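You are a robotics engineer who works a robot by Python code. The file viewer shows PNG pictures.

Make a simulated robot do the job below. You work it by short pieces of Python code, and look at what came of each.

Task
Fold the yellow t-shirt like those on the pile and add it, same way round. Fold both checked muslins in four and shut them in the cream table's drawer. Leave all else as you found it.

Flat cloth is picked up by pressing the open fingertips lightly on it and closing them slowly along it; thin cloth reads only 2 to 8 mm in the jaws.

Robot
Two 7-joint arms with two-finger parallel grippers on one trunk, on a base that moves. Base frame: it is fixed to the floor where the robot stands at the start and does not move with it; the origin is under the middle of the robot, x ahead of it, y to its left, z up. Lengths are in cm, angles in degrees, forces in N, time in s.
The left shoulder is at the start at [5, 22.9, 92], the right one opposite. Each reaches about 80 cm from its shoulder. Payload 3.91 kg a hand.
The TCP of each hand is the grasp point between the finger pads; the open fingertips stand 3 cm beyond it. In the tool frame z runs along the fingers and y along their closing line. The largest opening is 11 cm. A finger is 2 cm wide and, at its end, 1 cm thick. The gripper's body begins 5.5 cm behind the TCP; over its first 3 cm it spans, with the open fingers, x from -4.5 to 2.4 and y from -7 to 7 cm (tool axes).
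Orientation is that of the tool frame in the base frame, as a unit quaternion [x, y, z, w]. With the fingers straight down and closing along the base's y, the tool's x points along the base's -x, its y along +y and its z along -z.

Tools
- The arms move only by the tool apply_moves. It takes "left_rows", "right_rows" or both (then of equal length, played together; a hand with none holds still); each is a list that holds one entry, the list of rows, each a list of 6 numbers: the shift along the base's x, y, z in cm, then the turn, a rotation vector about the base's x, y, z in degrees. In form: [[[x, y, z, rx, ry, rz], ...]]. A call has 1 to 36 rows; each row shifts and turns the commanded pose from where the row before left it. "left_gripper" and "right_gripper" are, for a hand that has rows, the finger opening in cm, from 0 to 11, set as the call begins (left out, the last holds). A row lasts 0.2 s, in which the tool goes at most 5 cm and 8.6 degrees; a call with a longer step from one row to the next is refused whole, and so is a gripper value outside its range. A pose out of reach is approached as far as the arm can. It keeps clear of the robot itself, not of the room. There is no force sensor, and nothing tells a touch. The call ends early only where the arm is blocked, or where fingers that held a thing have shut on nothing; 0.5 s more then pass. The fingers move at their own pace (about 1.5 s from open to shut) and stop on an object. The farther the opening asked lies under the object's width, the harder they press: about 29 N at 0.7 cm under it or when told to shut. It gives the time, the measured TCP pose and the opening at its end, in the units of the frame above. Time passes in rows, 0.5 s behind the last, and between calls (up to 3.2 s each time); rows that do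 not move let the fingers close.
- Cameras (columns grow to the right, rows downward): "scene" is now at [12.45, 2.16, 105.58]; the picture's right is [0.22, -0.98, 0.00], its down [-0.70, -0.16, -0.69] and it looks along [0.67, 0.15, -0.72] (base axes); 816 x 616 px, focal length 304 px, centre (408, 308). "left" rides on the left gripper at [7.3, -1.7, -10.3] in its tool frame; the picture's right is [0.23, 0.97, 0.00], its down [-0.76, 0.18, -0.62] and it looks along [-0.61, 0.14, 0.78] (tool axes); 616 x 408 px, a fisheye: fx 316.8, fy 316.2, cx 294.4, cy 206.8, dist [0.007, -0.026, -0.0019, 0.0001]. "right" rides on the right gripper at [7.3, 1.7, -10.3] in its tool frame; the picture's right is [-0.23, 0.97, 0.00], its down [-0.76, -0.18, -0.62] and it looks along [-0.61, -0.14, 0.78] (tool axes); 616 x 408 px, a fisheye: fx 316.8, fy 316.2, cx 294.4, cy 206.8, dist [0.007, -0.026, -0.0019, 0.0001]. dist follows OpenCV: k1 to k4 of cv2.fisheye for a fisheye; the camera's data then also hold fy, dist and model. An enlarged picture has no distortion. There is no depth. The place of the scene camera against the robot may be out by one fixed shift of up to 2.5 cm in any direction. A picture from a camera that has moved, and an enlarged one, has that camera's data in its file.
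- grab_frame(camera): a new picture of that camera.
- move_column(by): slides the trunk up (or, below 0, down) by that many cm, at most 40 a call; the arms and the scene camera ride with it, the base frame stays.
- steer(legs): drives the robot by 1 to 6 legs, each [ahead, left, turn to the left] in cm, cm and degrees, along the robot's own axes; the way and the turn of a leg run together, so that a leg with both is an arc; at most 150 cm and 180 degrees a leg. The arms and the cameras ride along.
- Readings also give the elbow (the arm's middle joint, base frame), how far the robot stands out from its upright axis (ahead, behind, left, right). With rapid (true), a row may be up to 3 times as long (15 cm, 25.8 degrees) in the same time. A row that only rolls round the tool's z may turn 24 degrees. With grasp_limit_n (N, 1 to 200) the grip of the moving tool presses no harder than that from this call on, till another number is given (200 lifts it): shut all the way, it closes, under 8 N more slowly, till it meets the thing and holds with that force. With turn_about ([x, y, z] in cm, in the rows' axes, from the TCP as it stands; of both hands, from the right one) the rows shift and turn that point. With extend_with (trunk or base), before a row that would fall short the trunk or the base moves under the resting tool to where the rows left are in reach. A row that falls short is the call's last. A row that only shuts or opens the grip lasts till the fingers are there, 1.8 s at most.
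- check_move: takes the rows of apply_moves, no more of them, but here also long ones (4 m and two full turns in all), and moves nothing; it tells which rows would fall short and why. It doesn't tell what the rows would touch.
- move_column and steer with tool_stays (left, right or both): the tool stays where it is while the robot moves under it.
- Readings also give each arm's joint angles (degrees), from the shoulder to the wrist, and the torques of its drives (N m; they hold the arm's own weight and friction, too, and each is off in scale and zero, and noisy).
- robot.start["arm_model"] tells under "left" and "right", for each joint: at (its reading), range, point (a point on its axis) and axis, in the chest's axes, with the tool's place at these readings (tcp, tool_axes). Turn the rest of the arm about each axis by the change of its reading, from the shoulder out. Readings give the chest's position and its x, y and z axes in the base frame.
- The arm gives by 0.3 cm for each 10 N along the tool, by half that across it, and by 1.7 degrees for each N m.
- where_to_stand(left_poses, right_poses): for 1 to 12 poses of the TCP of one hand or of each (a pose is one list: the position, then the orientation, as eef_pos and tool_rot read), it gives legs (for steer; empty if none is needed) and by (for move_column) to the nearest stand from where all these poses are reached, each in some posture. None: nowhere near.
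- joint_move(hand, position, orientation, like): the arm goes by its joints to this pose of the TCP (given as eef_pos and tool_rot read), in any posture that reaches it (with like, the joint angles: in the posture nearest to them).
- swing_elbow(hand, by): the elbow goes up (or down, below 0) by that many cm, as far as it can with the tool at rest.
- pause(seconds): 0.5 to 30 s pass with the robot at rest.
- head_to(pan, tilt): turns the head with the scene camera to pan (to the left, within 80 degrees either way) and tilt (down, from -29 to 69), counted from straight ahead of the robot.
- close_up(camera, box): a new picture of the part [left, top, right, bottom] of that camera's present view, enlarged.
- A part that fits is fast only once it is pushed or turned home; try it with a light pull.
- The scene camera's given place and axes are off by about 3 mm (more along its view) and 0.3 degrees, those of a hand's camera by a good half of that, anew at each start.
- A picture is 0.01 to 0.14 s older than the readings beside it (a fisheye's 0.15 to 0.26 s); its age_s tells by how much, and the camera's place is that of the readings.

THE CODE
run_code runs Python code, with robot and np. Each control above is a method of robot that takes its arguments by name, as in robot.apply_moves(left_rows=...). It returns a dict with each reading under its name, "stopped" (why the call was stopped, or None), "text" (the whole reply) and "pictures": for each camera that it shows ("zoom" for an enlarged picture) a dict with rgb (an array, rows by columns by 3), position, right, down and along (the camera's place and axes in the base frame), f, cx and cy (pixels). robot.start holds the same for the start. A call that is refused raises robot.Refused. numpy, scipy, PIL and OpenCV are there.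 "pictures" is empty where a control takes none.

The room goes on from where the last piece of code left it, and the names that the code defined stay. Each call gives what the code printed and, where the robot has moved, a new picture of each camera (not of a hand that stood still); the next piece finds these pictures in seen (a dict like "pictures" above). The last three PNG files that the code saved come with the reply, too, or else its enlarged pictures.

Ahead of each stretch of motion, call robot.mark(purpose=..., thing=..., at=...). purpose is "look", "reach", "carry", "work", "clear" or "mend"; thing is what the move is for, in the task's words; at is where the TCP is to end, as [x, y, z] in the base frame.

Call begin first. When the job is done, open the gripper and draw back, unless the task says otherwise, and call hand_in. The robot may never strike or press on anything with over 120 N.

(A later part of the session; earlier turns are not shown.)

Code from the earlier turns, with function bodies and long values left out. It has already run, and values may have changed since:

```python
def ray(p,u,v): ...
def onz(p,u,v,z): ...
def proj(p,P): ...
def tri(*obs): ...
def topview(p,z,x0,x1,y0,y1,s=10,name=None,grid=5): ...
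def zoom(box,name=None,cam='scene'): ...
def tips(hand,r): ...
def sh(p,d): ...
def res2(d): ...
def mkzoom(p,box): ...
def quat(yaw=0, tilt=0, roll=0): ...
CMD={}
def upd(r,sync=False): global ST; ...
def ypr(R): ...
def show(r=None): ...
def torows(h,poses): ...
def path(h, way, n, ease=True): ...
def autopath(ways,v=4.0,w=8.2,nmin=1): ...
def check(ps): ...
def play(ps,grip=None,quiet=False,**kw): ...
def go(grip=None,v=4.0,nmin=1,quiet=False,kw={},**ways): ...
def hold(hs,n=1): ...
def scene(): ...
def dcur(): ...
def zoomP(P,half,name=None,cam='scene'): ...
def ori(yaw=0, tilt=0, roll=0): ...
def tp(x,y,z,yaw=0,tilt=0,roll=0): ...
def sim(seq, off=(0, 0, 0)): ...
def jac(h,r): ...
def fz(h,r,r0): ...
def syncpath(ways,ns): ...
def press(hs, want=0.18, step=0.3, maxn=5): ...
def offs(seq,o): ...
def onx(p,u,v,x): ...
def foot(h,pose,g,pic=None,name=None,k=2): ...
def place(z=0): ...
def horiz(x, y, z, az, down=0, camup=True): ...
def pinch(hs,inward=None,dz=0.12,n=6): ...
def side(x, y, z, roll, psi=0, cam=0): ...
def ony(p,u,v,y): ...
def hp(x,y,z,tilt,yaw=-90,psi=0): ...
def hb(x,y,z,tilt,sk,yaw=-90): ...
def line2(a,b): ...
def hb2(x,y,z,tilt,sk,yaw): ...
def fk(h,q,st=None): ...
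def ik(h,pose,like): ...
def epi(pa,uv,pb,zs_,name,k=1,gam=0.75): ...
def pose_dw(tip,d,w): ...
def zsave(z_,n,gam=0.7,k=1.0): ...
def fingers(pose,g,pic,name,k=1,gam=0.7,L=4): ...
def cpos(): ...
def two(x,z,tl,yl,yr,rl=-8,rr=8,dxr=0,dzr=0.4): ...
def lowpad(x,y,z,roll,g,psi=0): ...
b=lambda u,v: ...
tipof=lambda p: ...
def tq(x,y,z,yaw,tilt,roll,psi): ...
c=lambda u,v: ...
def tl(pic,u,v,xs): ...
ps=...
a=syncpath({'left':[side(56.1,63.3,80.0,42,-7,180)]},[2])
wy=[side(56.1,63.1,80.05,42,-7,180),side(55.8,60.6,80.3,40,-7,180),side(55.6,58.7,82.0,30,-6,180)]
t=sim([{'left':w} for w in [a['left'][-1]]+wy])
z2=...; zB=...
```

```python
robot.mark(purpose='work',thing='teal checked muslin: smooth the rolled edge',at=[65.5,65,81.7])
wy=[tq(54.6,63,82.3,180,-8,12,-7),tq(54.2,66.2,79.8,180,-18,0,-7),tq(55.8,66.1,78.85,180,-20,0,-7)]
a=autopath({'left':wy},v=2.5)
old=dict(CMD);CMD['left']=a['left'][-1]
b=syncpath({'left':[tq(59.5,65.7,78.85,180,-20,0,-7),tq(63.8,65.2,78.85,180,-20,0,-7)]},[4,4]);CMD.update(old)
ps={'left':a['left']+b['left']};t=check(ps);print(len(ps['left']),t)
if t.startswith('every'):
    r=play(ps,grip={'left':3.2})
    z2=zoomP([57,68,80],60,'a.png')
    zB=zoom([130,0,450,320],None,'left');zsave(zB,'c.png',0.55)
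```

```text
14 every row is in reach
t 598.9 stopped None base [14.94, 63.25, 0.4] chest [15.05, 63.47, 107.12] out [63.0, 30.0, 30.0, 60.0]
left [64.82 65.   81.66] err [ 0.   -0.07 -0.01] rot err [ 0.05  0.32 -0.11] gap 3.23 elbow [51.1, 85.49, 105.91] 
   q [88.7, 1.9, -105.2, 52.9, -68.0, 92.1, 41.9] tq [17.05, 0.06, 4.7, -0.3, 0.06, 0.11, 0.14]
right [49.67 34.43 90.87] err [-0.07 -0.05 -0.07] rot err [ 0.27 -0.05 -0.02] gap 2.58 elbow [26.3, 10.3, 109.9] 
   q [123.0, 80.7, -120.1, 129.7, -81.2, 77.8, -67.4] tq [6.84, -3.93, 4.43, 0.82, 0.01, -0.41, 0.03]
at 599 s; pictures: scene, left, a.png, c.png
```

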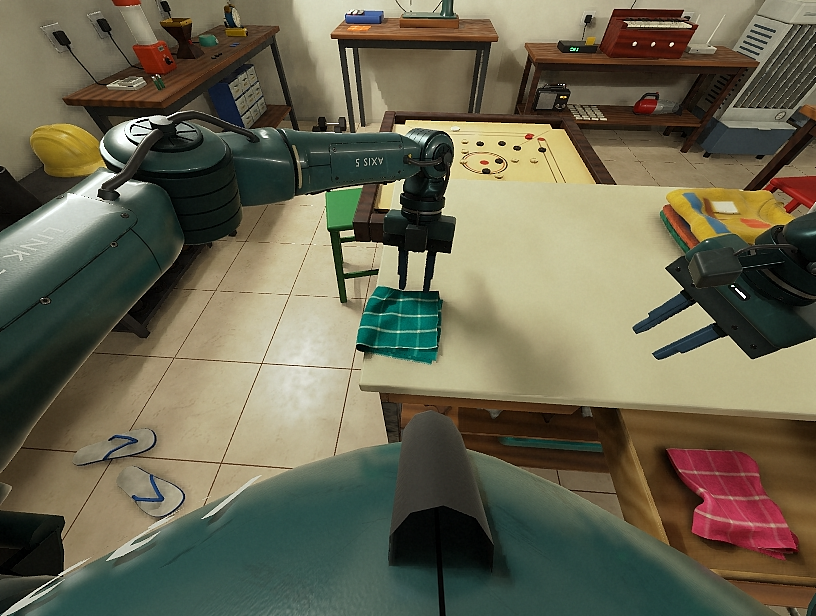

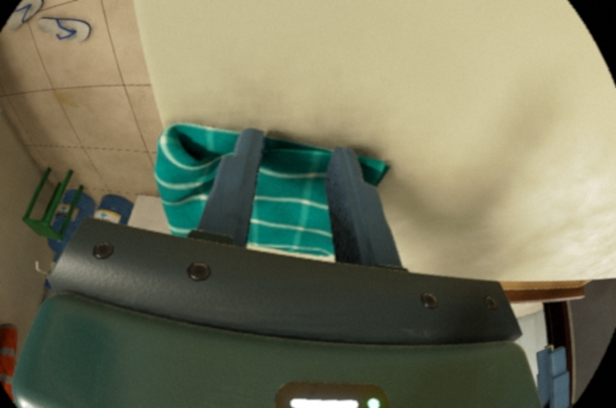

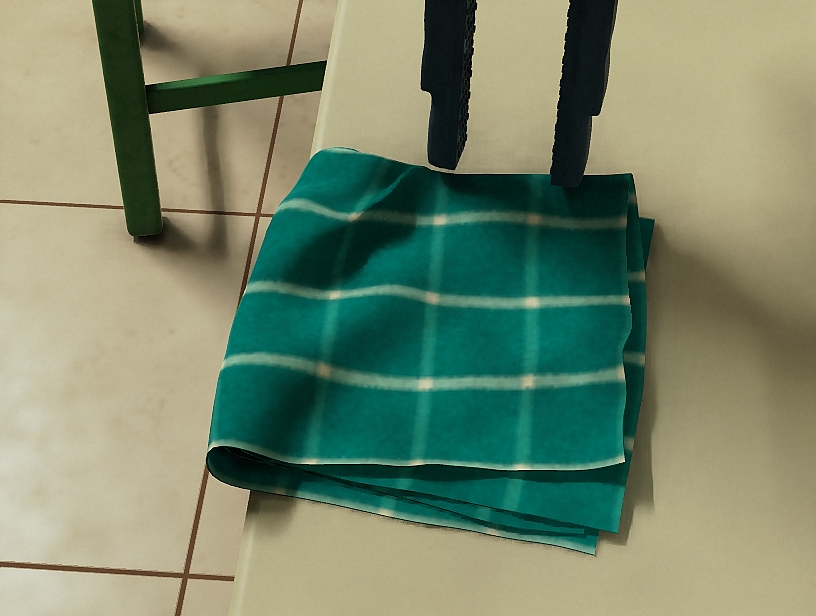

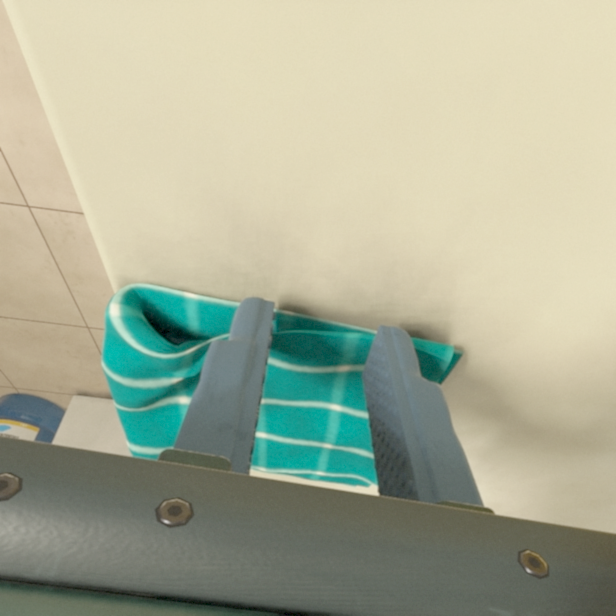

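```python
z2=zoomP([57,67,78],50,None);zsave(z2,'a.png',0.65)
topview(z2,78.2,46,68,56,78,40,'b.png',grid=1)
zB=zoom([140,100,400,270],None,'left');zsave(zB,'c.png',0.55,1.4)
```

```text
at 599 s; pictures: a.png, b.png, c.png
```

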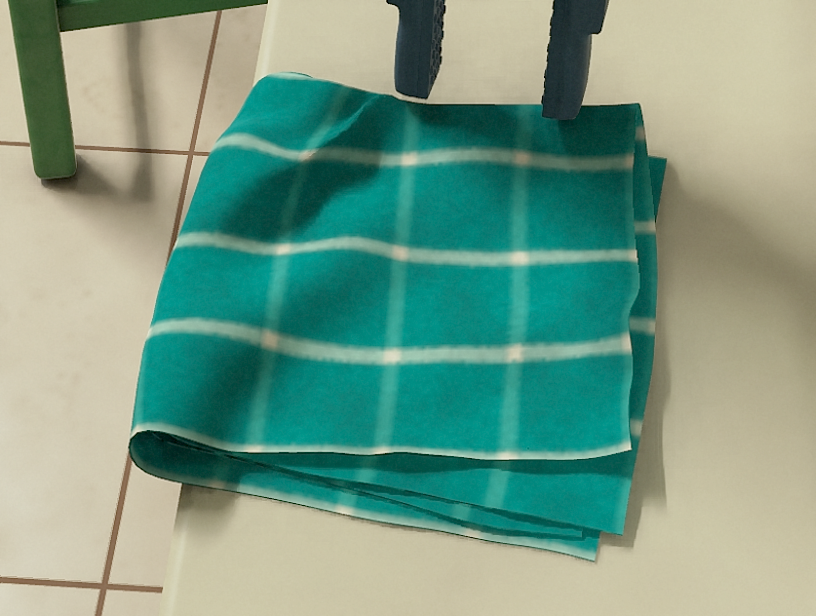

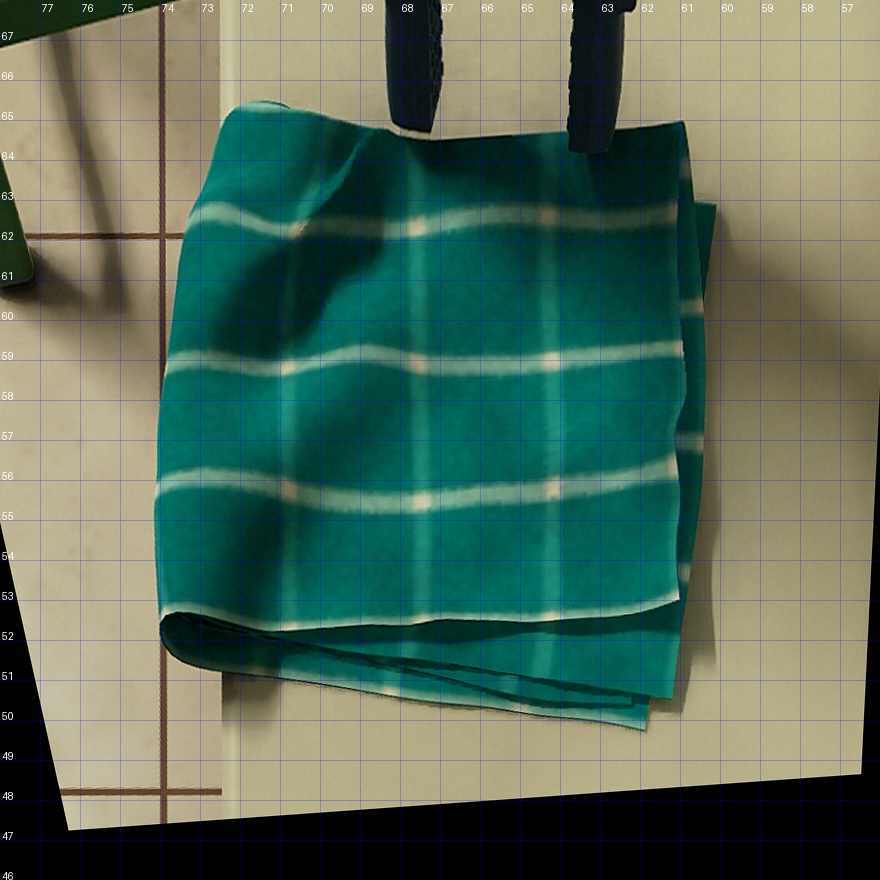

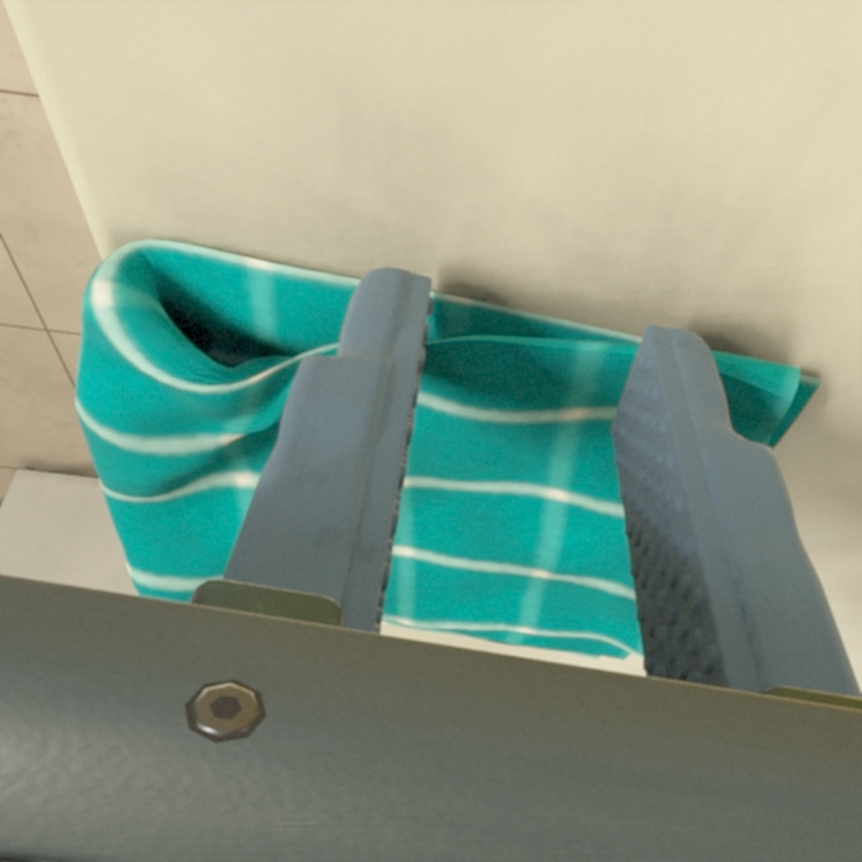

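```python
robot.mark(purpose='mend',thing='teal checked muslin: line up the top layer',at=[62.6,65.2,81.6])
r=play(syncpath({'left':[tq(61.7,65.35,78.8,180,-20,0,-7)]},[4]))
z2=zoomP([57,67,78],50,None);zsave(z2,'a.png',0.65)
topview(z2,78.2,46,68,56,78,40,'b.png',grid=1)
zB=zoom([140,80,400,270],None,'left');zsave(zB,'c.png',0.55,1.4)
```

```text
t 600.0 stopped None base [14.94, 63.25, 0.4] chest [15.05, 63.47, 107.12] out [61.0, 30.0, 31.0, 60.0]
left [62.77 65.15 81.7 ] err [ 0.05 -0.07  0.08] rot err [-0.06  0.08  0.03] gap 3.23 elbow [51.1, 87.31, 106.31] 
   q [89.5, 5.3, -105.2, 61.7, -68.2, 90.1, 46.8] tq [16.64, 0.37, 5.49, -0.81, 0.21, 0.15, 0.08]
right [49.66 34.43 90.87] err [-0.08 -0.05 -0.07] rot err [ 0.27 -0.05 -0.02] gap 2.58 elbow [26.3, 10.3, 109.9] 
   q [123.0, 80.7, -120.1, 129.6, -81.2, 77.7, -67.4] tq [6.91, -4.13, 4.72, 0.4, -0.03, -0.39, 0.11]
at 600 s; pictures: scene, left, a.png, b.png, c.png
```

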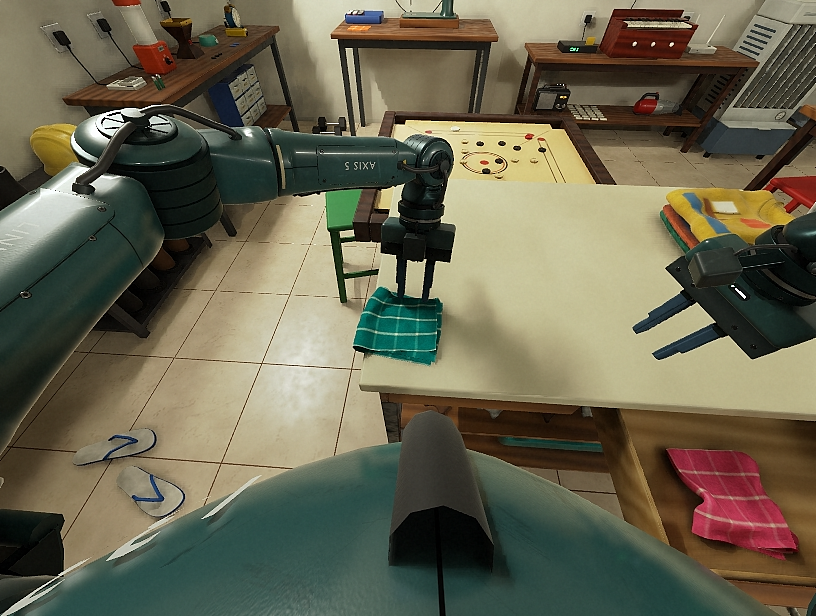

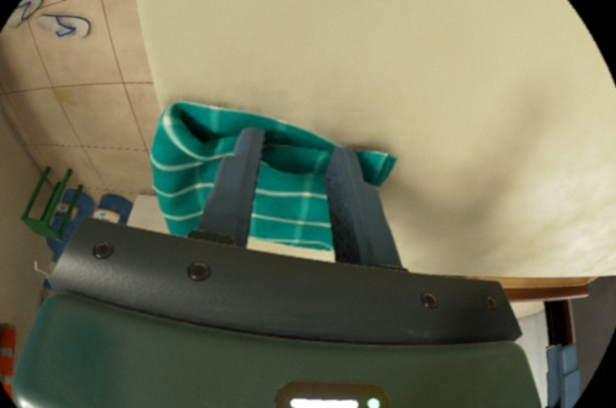

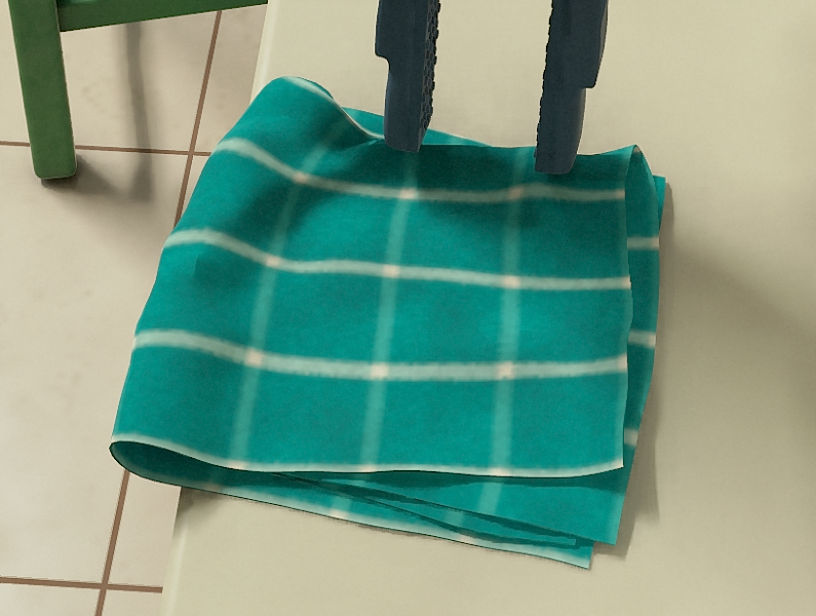

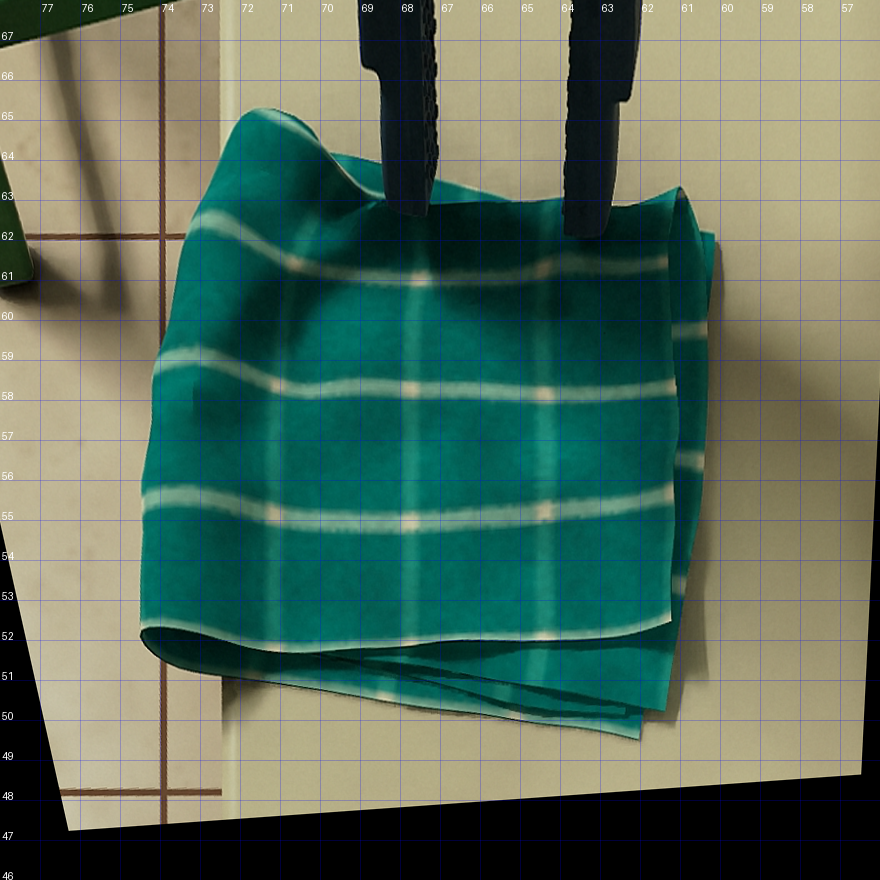

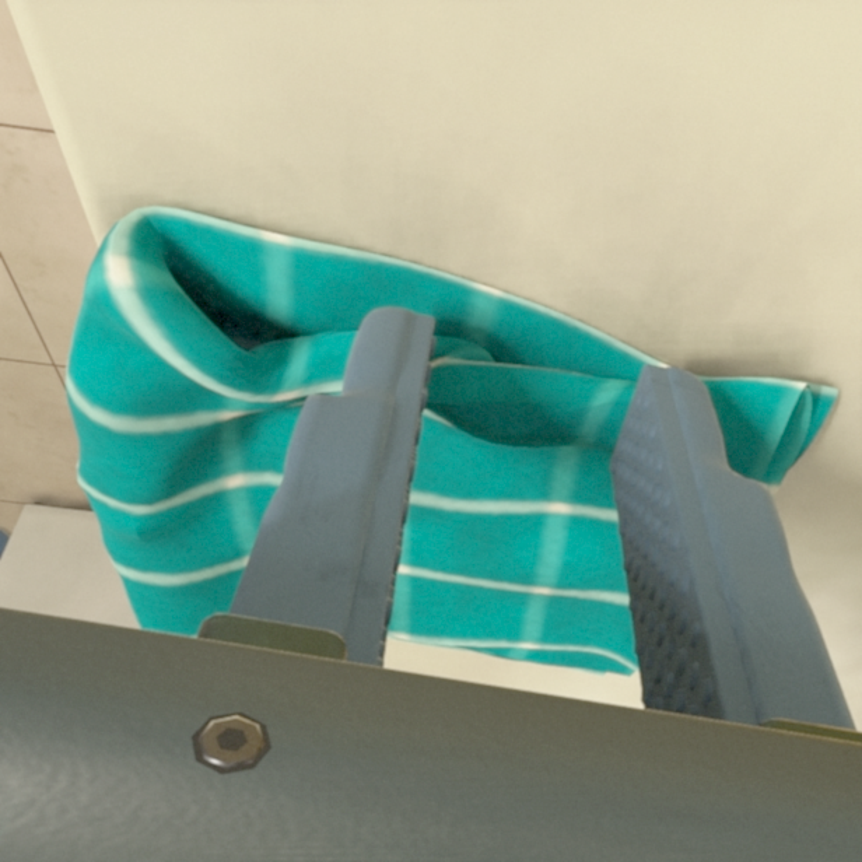

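```python
robot.mark(purpose='mend',thing='teal checked muslin: line up the top layer',at=[52.6,63.6,81.5])
wy=[tq(62.0,65.3,80.2,180,-19,0,-7),tq(59,64.5,82,180,-10,0,-7),tq(55,63.4,80.4,180,0,0,-7),tq(54.6,63.3,79.0,180,0,0,-7)]
a=autopath({'left':wy},v=2.0)
play({'left':a['left'][:2]},quiet=True)
play({'left':a['left'][2:]},grip={'left':0},quiet=True)
r=play(syncpath({'left':[tq(54.6,63.3,78.42,180,0,0,-7),tq(52.7,63.55,78.42,180,0,0,-7)]},[2,4]))
z2=zoomP([57,67,78],50,None);zsave(z2,'a.png',0.65)
topview(z2,78.2,46,68,56,78,40,'b.png',grid=1)
zB=zoom([140,0,440,270],None,'left');zsave(zB,'c.png',0.55,1.4)
```

```text
t 604.1 stopped None base [14.94, 63.25, 0.4] chest [15.06, 63.47, 107.08] out [48.0, 30.0, 34.0, 60.0]
left [52.74 63.49 81.46] err [ 0.04 -0.06  0.04] rot err [0.24 0.21 0.12] gap 0.0 elbow [50.49, 91.59, 110.51] 
   q [97.7, 13.2, -110.3, 104.5, -86.9, 70.5, 82.4] tq [12.77, 0.2, 6.09, -0.33, -0.07, -0.05, 0.05]
right [49.69 34.44 90.88] err [-0.05 -0.04 -0.06] rot err [ 0.37 -0.11 -0.02] gap 2.58 elbow [26.3, 10.31, 110.31] 
   q [126.4, 80.3, -123.6, 129.6, -80.9, 77.1, -67.5] tq [6.15, -4.44, 4.96, 1.05, -0.08, -0.32, 0.11]
at 604 s; pictures: scene, left, a.png, b.png, c.png
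```

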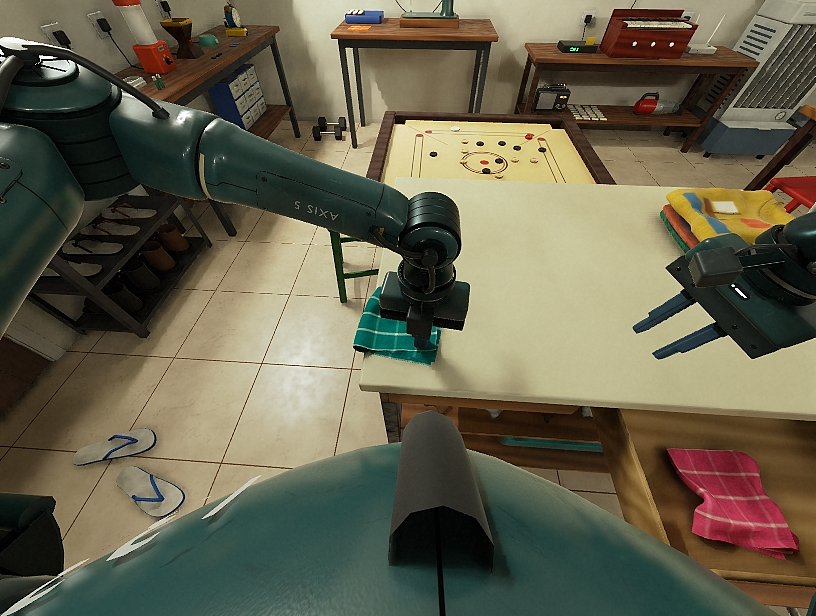

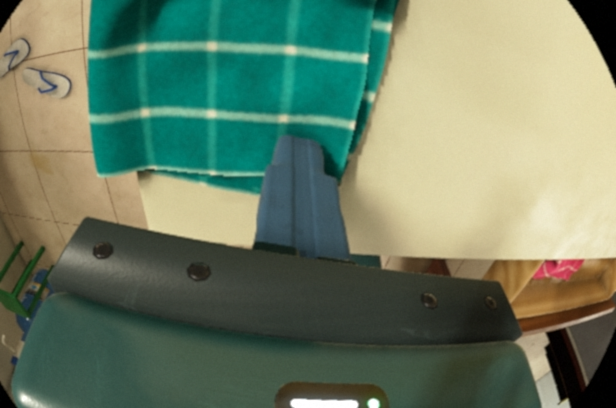

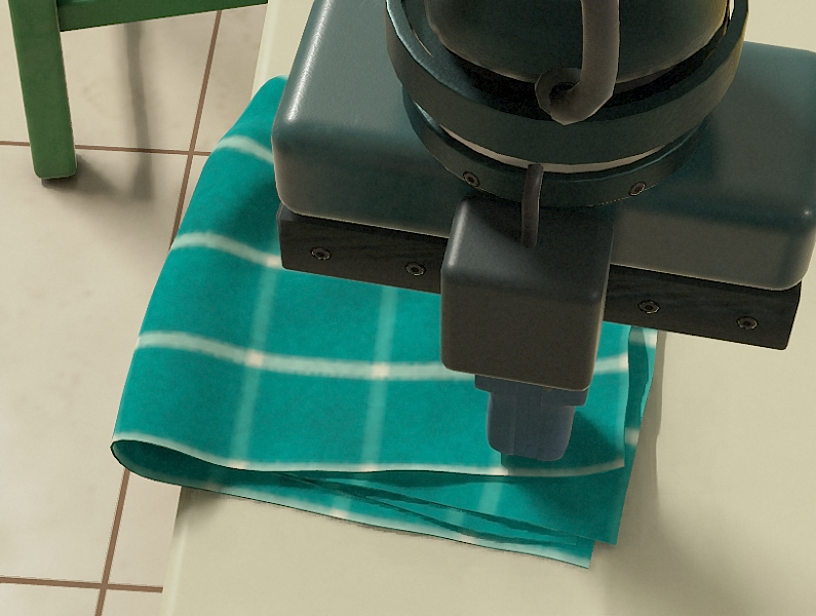

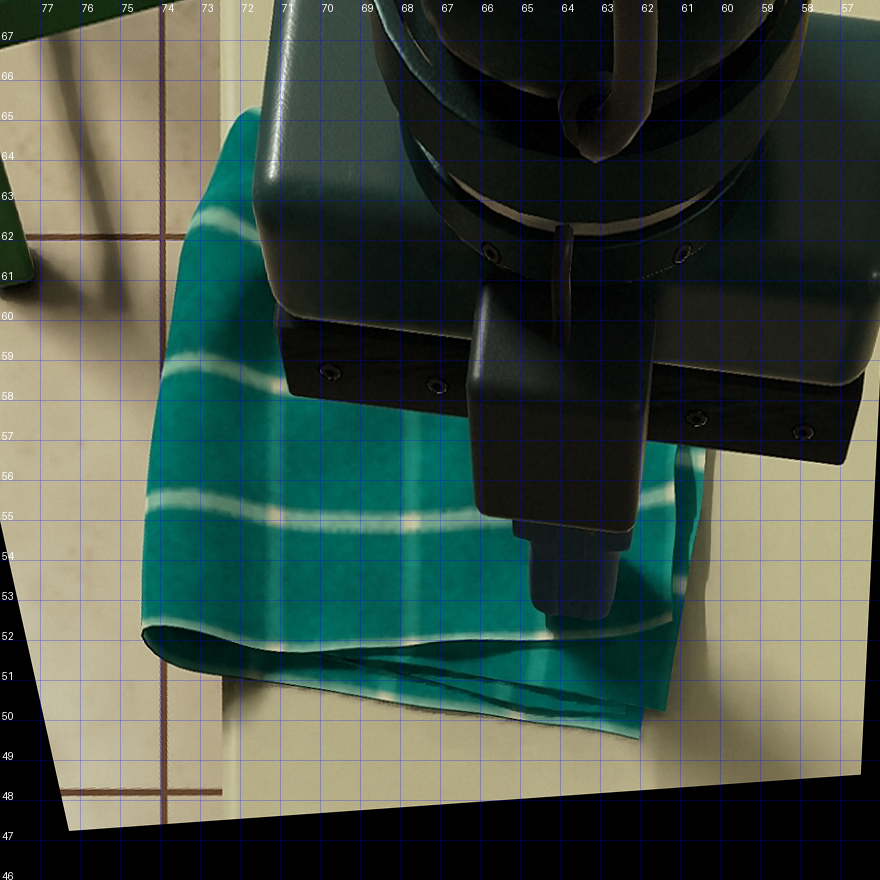

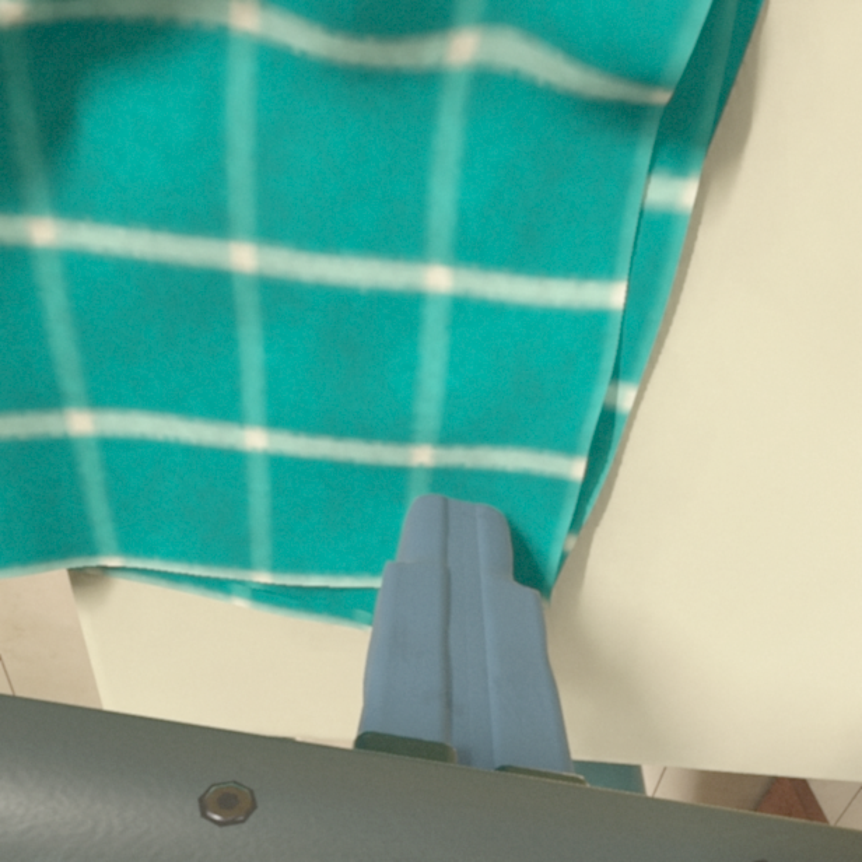

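```python
c=lambda u,v:(zB,u/1.4,v/1.4)
for nm,o in [('x s1,f2',((z2,379,371),c(255,438))),('hem f2',((z2,372,470),c(262,578))),('hem f1',((z2,238,466),c(112,562))),('x s1,f1',((z2,255,358),c(78,423))),('s1 right',((z2,626,363),c(582,466))),('bottom hem f2',((z2,340,514),c(242,601)))]:
    X,e=tri(*o);print(nm,X.round(2),e)
print(tri((z2,492,455),c(415,500)))
```

```text
x s1,f2 [54.6  67.55 78.64] [0.15, 0.15]
hem f2 [51.51 67.49 78.85] [0.09, 0.09]
hem f1 [51.44 70.85 78.66] [0.16, 0.16]
x s1,f1 [54.61 70.83 78.83] [0.16, 0.16]
s1 right [54.97 61.19 79.24] [0.05, 0.05]
bottom hem f2 [50.47 68.16 78.33] [0.14, 0.14]
(array([53.02, 64.41, 77.42]), [0.19, 0.19])
at 604 s; pictures: none, as the robot has not moved
```

```python
r=play(syncpath({'left':[tq(54.0,63.2,78.9,180,0,0,-7),tq(55.0,63.0,78.8,180,0,0,-7),tq(55.0,63.0,78.15,180,0,0,-7),tq(53.2,63.2,78.15,180,0,0,-7)]},[1,1,2,4]))
z2=zoomP([57,67,78],50,None);zsave(z2,'a.png',0.65)
topview(z2,78.2,46,68,56,78,40,'b.png',grid=1)
zB=zoom([140,0,440,270],None,'left');zsave(zB,'c.png',0.55,1.4)
```

```text
t 606.0 stopped None base [14.94, 63.25, 0.4] chest [15.05, 63.47, 107.08] out [49.0, 30.0, 34.0, 60.0]
left [53.22 63.08 81.21] err [ 0.02 -0.12  0.06] rot err [0.36 0.21 0.23] gap 0.0 elbow [50.6, 91.2, 110.22] 
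   q [97.1, 12.5, -110.2, 102.8, -87.0, 70.7, 81.7] tq [13.9, 0.94, 5.79, -0.24, -0.17, -0.09, 0.06]
right [49.66 34.42 90.88] err [-0.08 -0.06 -0.06] rot err [ 0.27 -0.05 -0.02] gap 2.58 elbow [26.2, 10.29, 110.2] 
   q [126.3, 80.4, -123.6, 129.6, -80.9, 77.2, -67.5] tq [6.58, -4.58, 4.22, 0.7, -0.03, -0.39, 0.01]
at 606 s; pictures: scene, left, a.png, b.png, c.png
```

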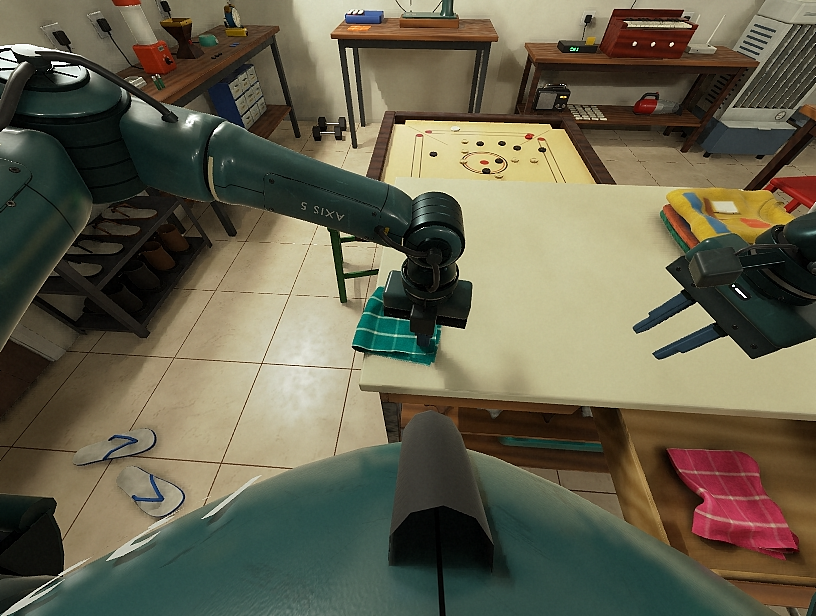

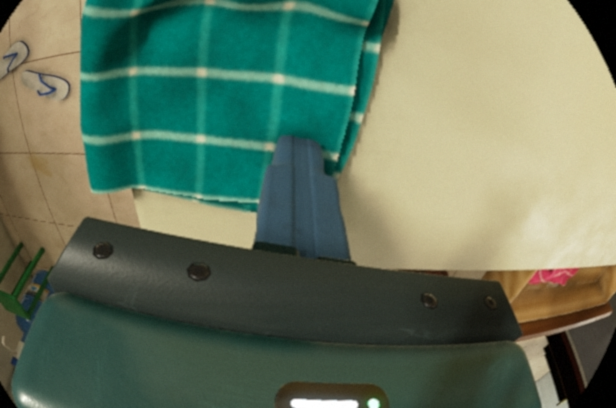

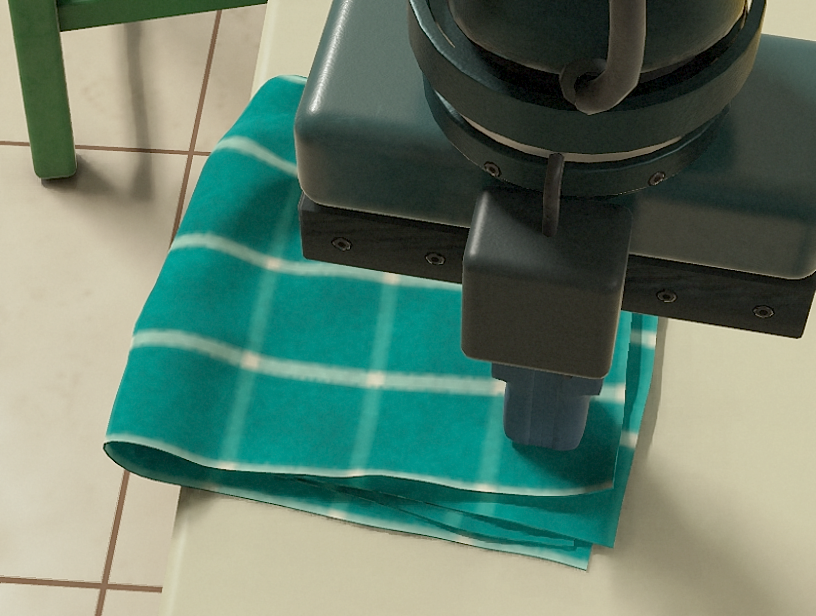

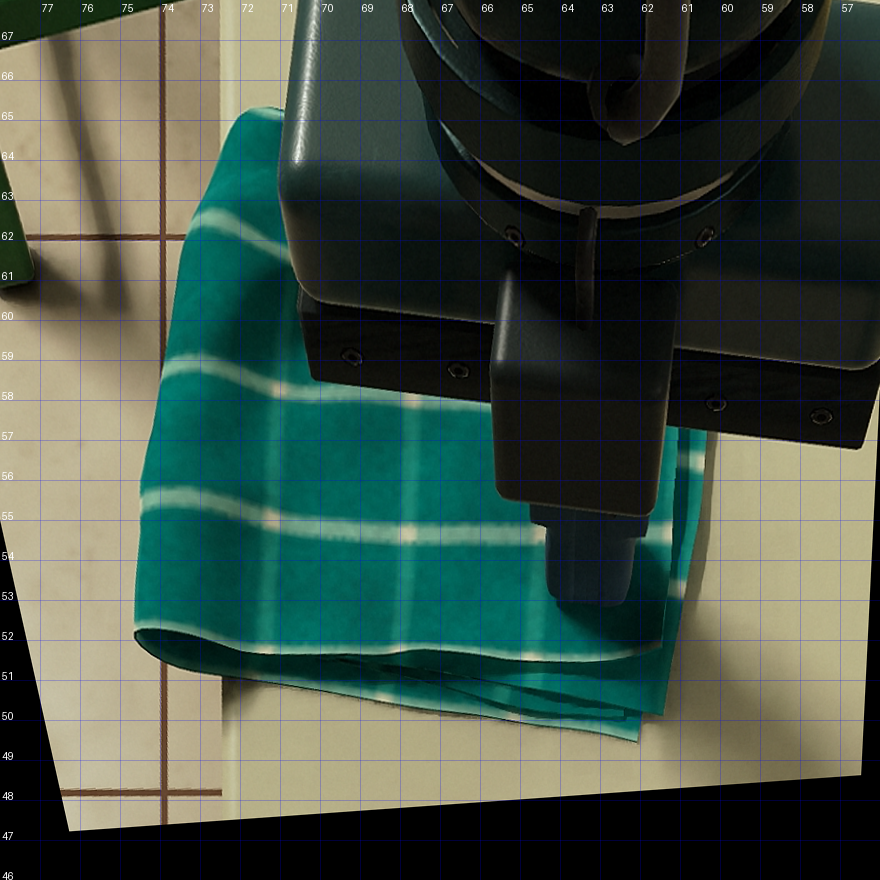

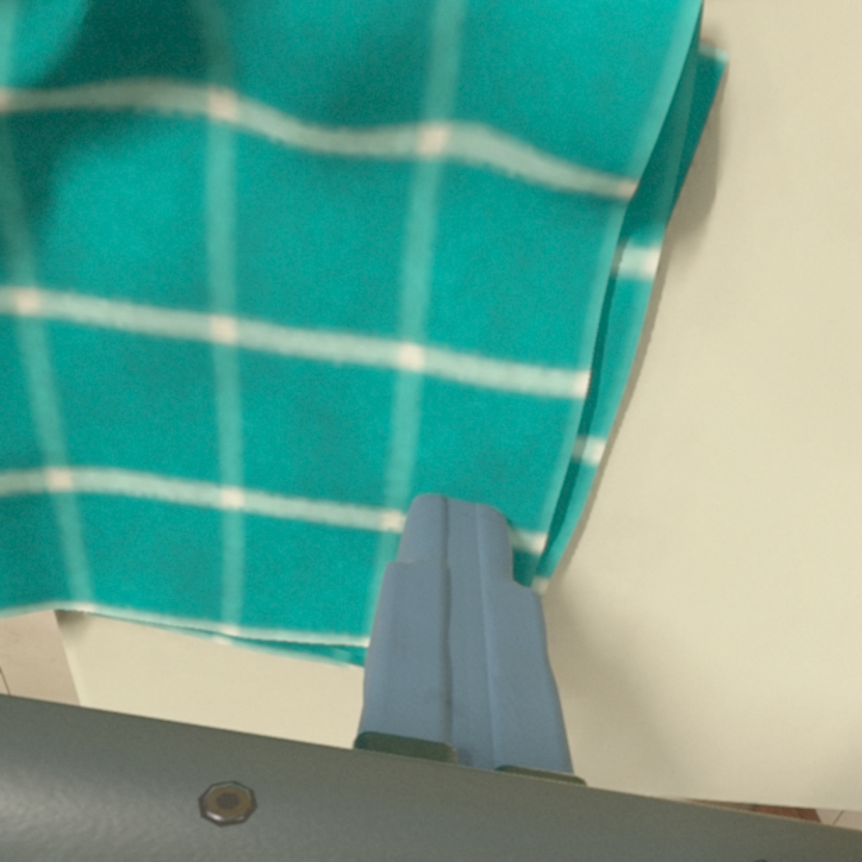

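```python
robot.mark(purpose='reach',thing='folded teal checked muslin',at=[58.7,80.5,77.9])
g=4.8;psi=-7
wl=[tq(53.4,63.5,80,180,0,-2,-7),side(55.5,68.5,83,-20,psi,180),side(57.8,75.5,82.5,-50,psi,180),side(58.4,78,80,-78,psi,180),lowpad(58.4,77.2,75.9,-96,g,psi)]
wr=[tp(52,40,87.5,-72,3,11),tp(54,50,86,-85,0,14),tp(56.5,62,82.5,-95,0,15)]
ps=autopath({'left':wl,'right':wr},v=3.5)
t=check(ps);print(len(ps['left']),t)
print([round(float(np.linalg.norm(tipof(a)-tipof(b))),1) for a,b in zip(ps['left'],ps['right'])])
if t.startswith('every'):
    play({h:ps[h][:2] for h in ps},grip={'right':0},quiet=True)
    r=play({h:ps[h][2:] for h in ps},grip={'left':g})
    zC=zoom([150,0,430,280],None,'left');zsave(zC,'a.png',0.6,1.3)
    z2=zoomP([57,69,78],55,'b.png')
```

```text
15 every row is in reach
[28.7, 28.1, 28.2, 28.2, 28.1, 27.9, 27.5, 26.5, 25.3, 24.0, 22.6, 20.8, 19.1, 17.5, 16.1]
t 610.2 stopped None base [14.94, 63.24, 0.4] chest [15.08, 63.46, 107.18] out [55.0, 30.0, 50.0, 40.0]
left [58.82 80.34 77.98] err [ 0.03 -0.07  0.01] rot err [ 0.14 -0.2   0.19] gap 4.79 elbow [36.29, 107.32, 90.99] 
   q [43.9, 46.0, -73.9, 67.2, -10.1, 79.3, -30.8] tq [12.15, 4.83, 5.09, 2.92, 0.78, 0.35, 0.12]
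right [56.41 61.19 85.3 ] err [-0.09 -0.03 -0.1 ] rot err [ 0.21 -0.29  0.22] gap 0.0 elbow [48.12, 29.6, 115.0] 
   q [107.4, 23.9, -117.0, 106.7, -75.3, 52.2, -10.5] tq [13.38, 0.35, 4.5, 0.49, -0.08, -0.54, 0.01]
at 610 s; pictures: scene, right, left, a.png, b.png
```

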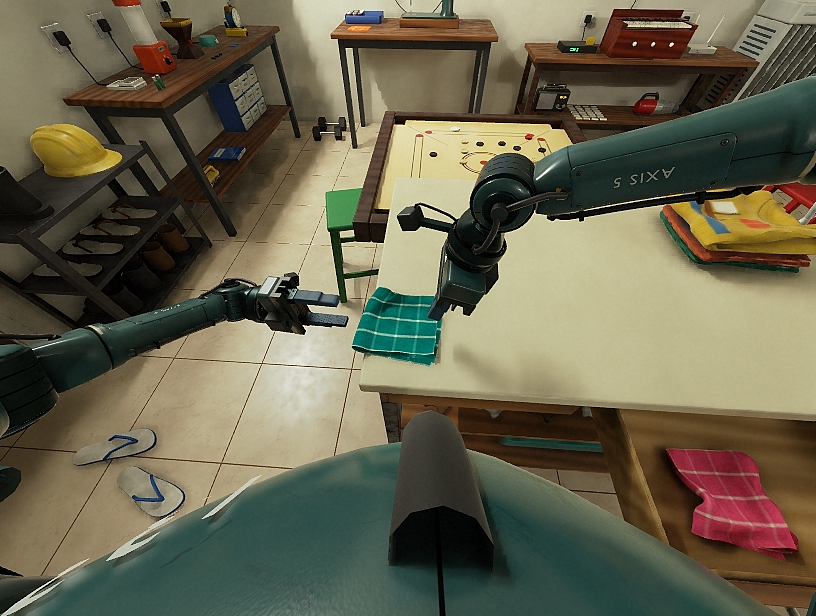

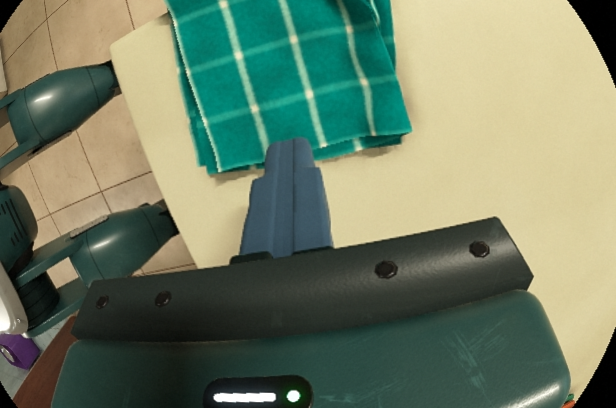

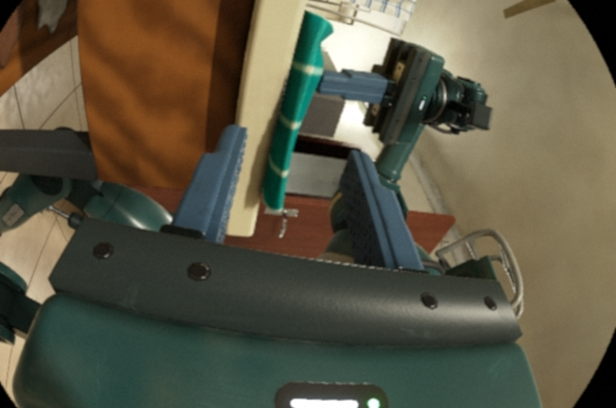

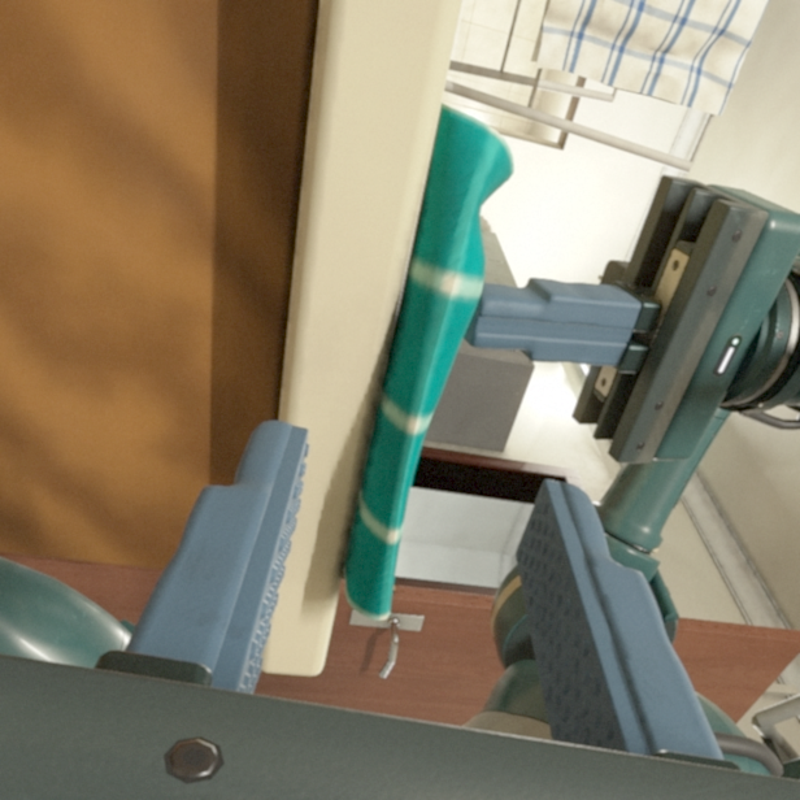

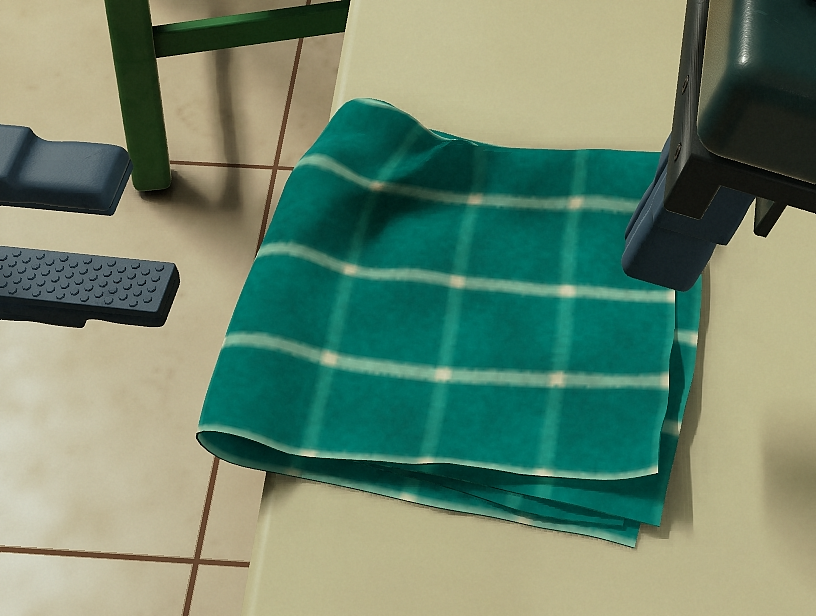

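```python
L=[lowpad(58.0,74.5,76.6,-96,g,psi),lowpad(57.8,72.85,77.0,-96,g,psi),lowpad(57.8,72.85,77.15,-96,g,psi)]
Rr=[tp(57,65.8,81,-97,0,15),tp(57.3,67.4,79.2,-97,0,15),tp(57.3,67.5,78.4,-97,0,15)]
ps=syncpath({'left':L,'right':Rr},[2,2,2]);t=check(ps);print(t)
robot.mark(purpose='work',thing='folded teal checked muslin: slide it onto the left pad',at=[57.6,69.2,81.3])
if t.startswith('every'):
    r=play(ps)
    zC=zoom([170,0,430,260],None,'left');zsave(zC,'a.png',0.6,1.3)
    zR=zoom([160,0,460,260],None,'right');zsave(zR,'b.png',0.6,1.3)
```

```text
every row is in reach
t 611.6 stopped None base [14.94, 63.24, 0.4] chest [15.04, 63.46, 107.22] out [55.0, 30.0, 50.0, 34.0]
left [58.16 75.98 79.25] err [-0.03 -0.08  0.03] rot err [ 0.3  -0.3   0.11] gap 4.79 elbow [36.81, 107.09, 91.18] 
   q [44.9, 45.4, -75.7, 74.6, -9.6, 70.9, -30.0] tq [12.0, 3.63, 5.93, 3.13, 0.97, 0.5, 0.05]
right [57.24 66.67 81.55] err [-0.06 -0.05  0.25] rot err [ 0.13 -0.26 -0.15] gap 0.0 elbow [50.2, 35.29, 112.5] 
   q [101.6, 13.0, -117.3, 97.2, -77.6, 49.6, -5.4] tq [11.19, 0.86, 2.91, 0.69, -0.22, -0.36, 0.07]
at 612 s; pictures: scene, right, left, a.png, b.png
```

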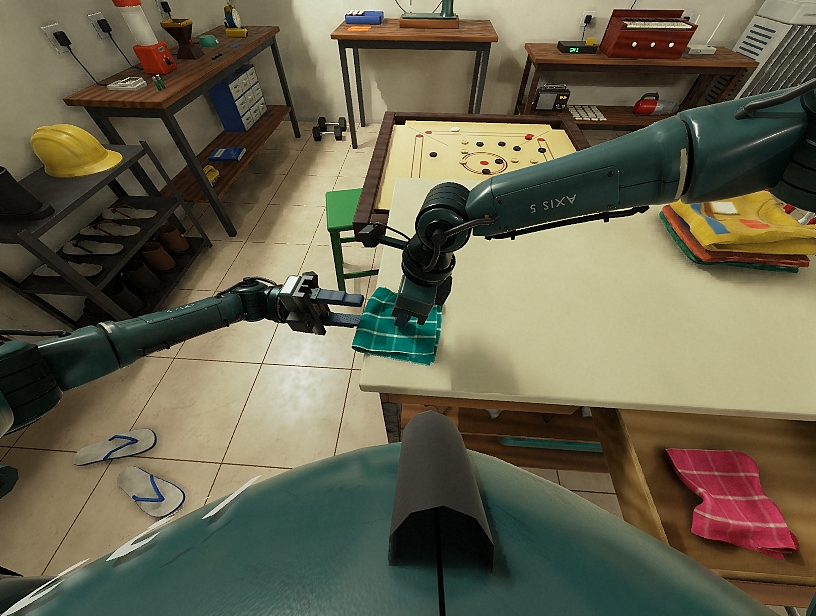

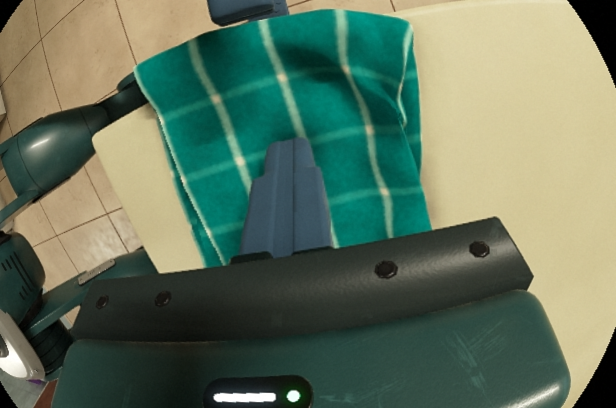

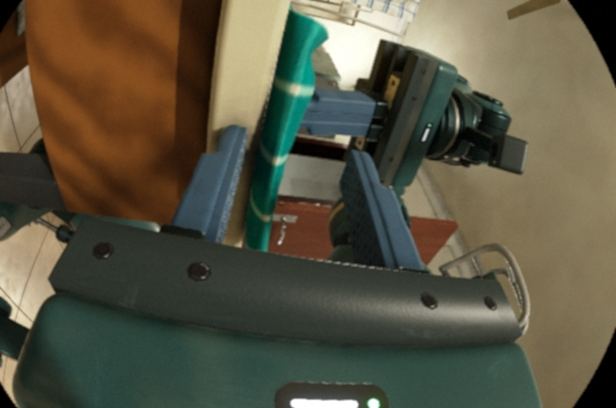

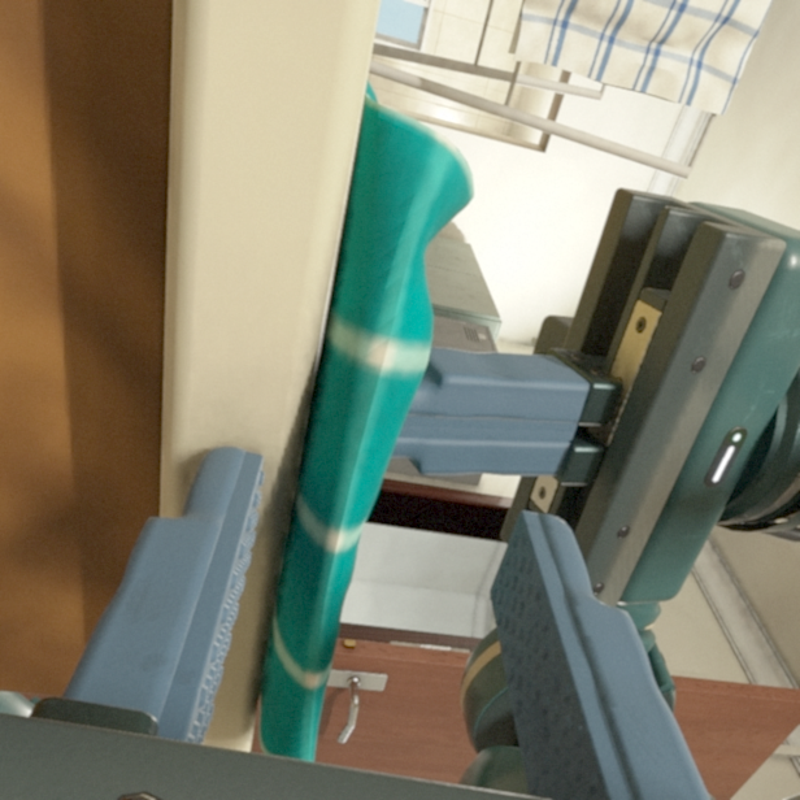

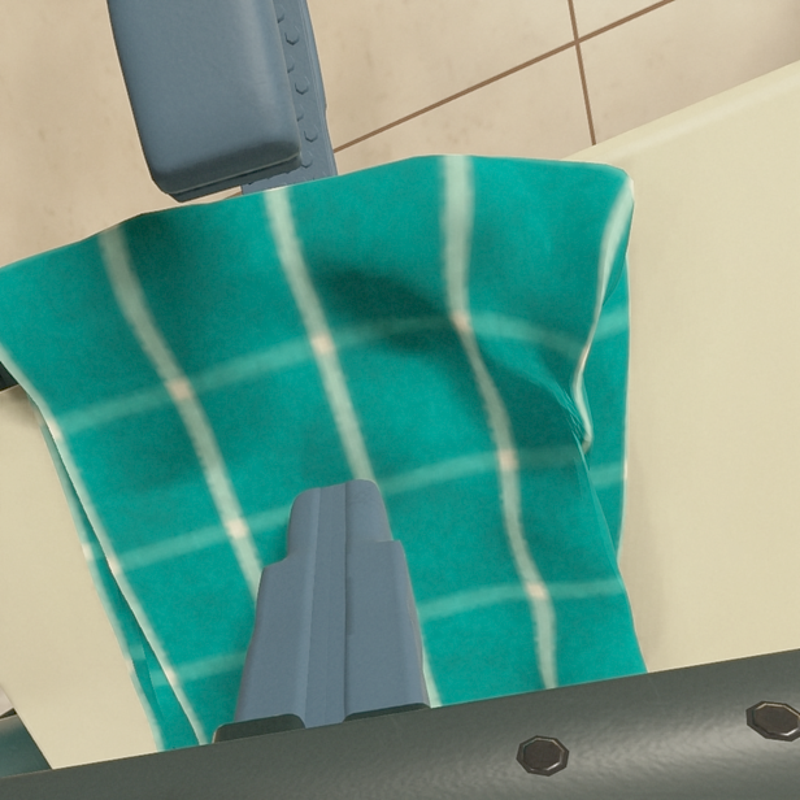

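```python
r=play(syncpath({'right':[tp(57.32,67.7,78.6,-97,0,15),tp(57.6,70.0,78.6,-97,0,15)]},[1,5]))
zC=zoom([170,0,430,260],None,'left');zsave(zC,'a.png',0.6,1.3)
zR=zoom([160,0,460,260],None,'right');zsave(zR,'b.png',0.6,1.3)
z2=zoomP([57,72,78],45,None);zsave(z2,'c.png',0.65)
```

```text
t 613.3 stopped None base [14.95, 63.25, 0.4] chest [15.07, 63.46, 107.21] out [55.0, 30.0, 50.0, 32.0]
left [58.19 75.98 79.26] err [-0.   -0.08  0.04] rot err [ 0.14 -0.29  0.11] gap 4.79 elbow [36.81, 107.09, 91.18] 
   q [44.9, 45.4, -75.7, 74.6, -9.6, 70.9, -30.0] tq [11.37, 3.35, 5.65, 2.86, 0.83, 0.46, 0.07]
right [57.55 69.12 81.57] err [-0.05 -0.1   0.07] rot err [-0.03 -0.1  -0.04] gap 0.0 elbow [50.6, 37.51, 111.99] 
   q [100.6, 8.9, -116.0, 93.1, -76.6, 50.8, -5.1] tq [11.97, 0.18, 3.97, 0.3, -0.1, -0.45, 0.0]
at 613 s; pictures: scene, right, a.png, b.png, c.png
```

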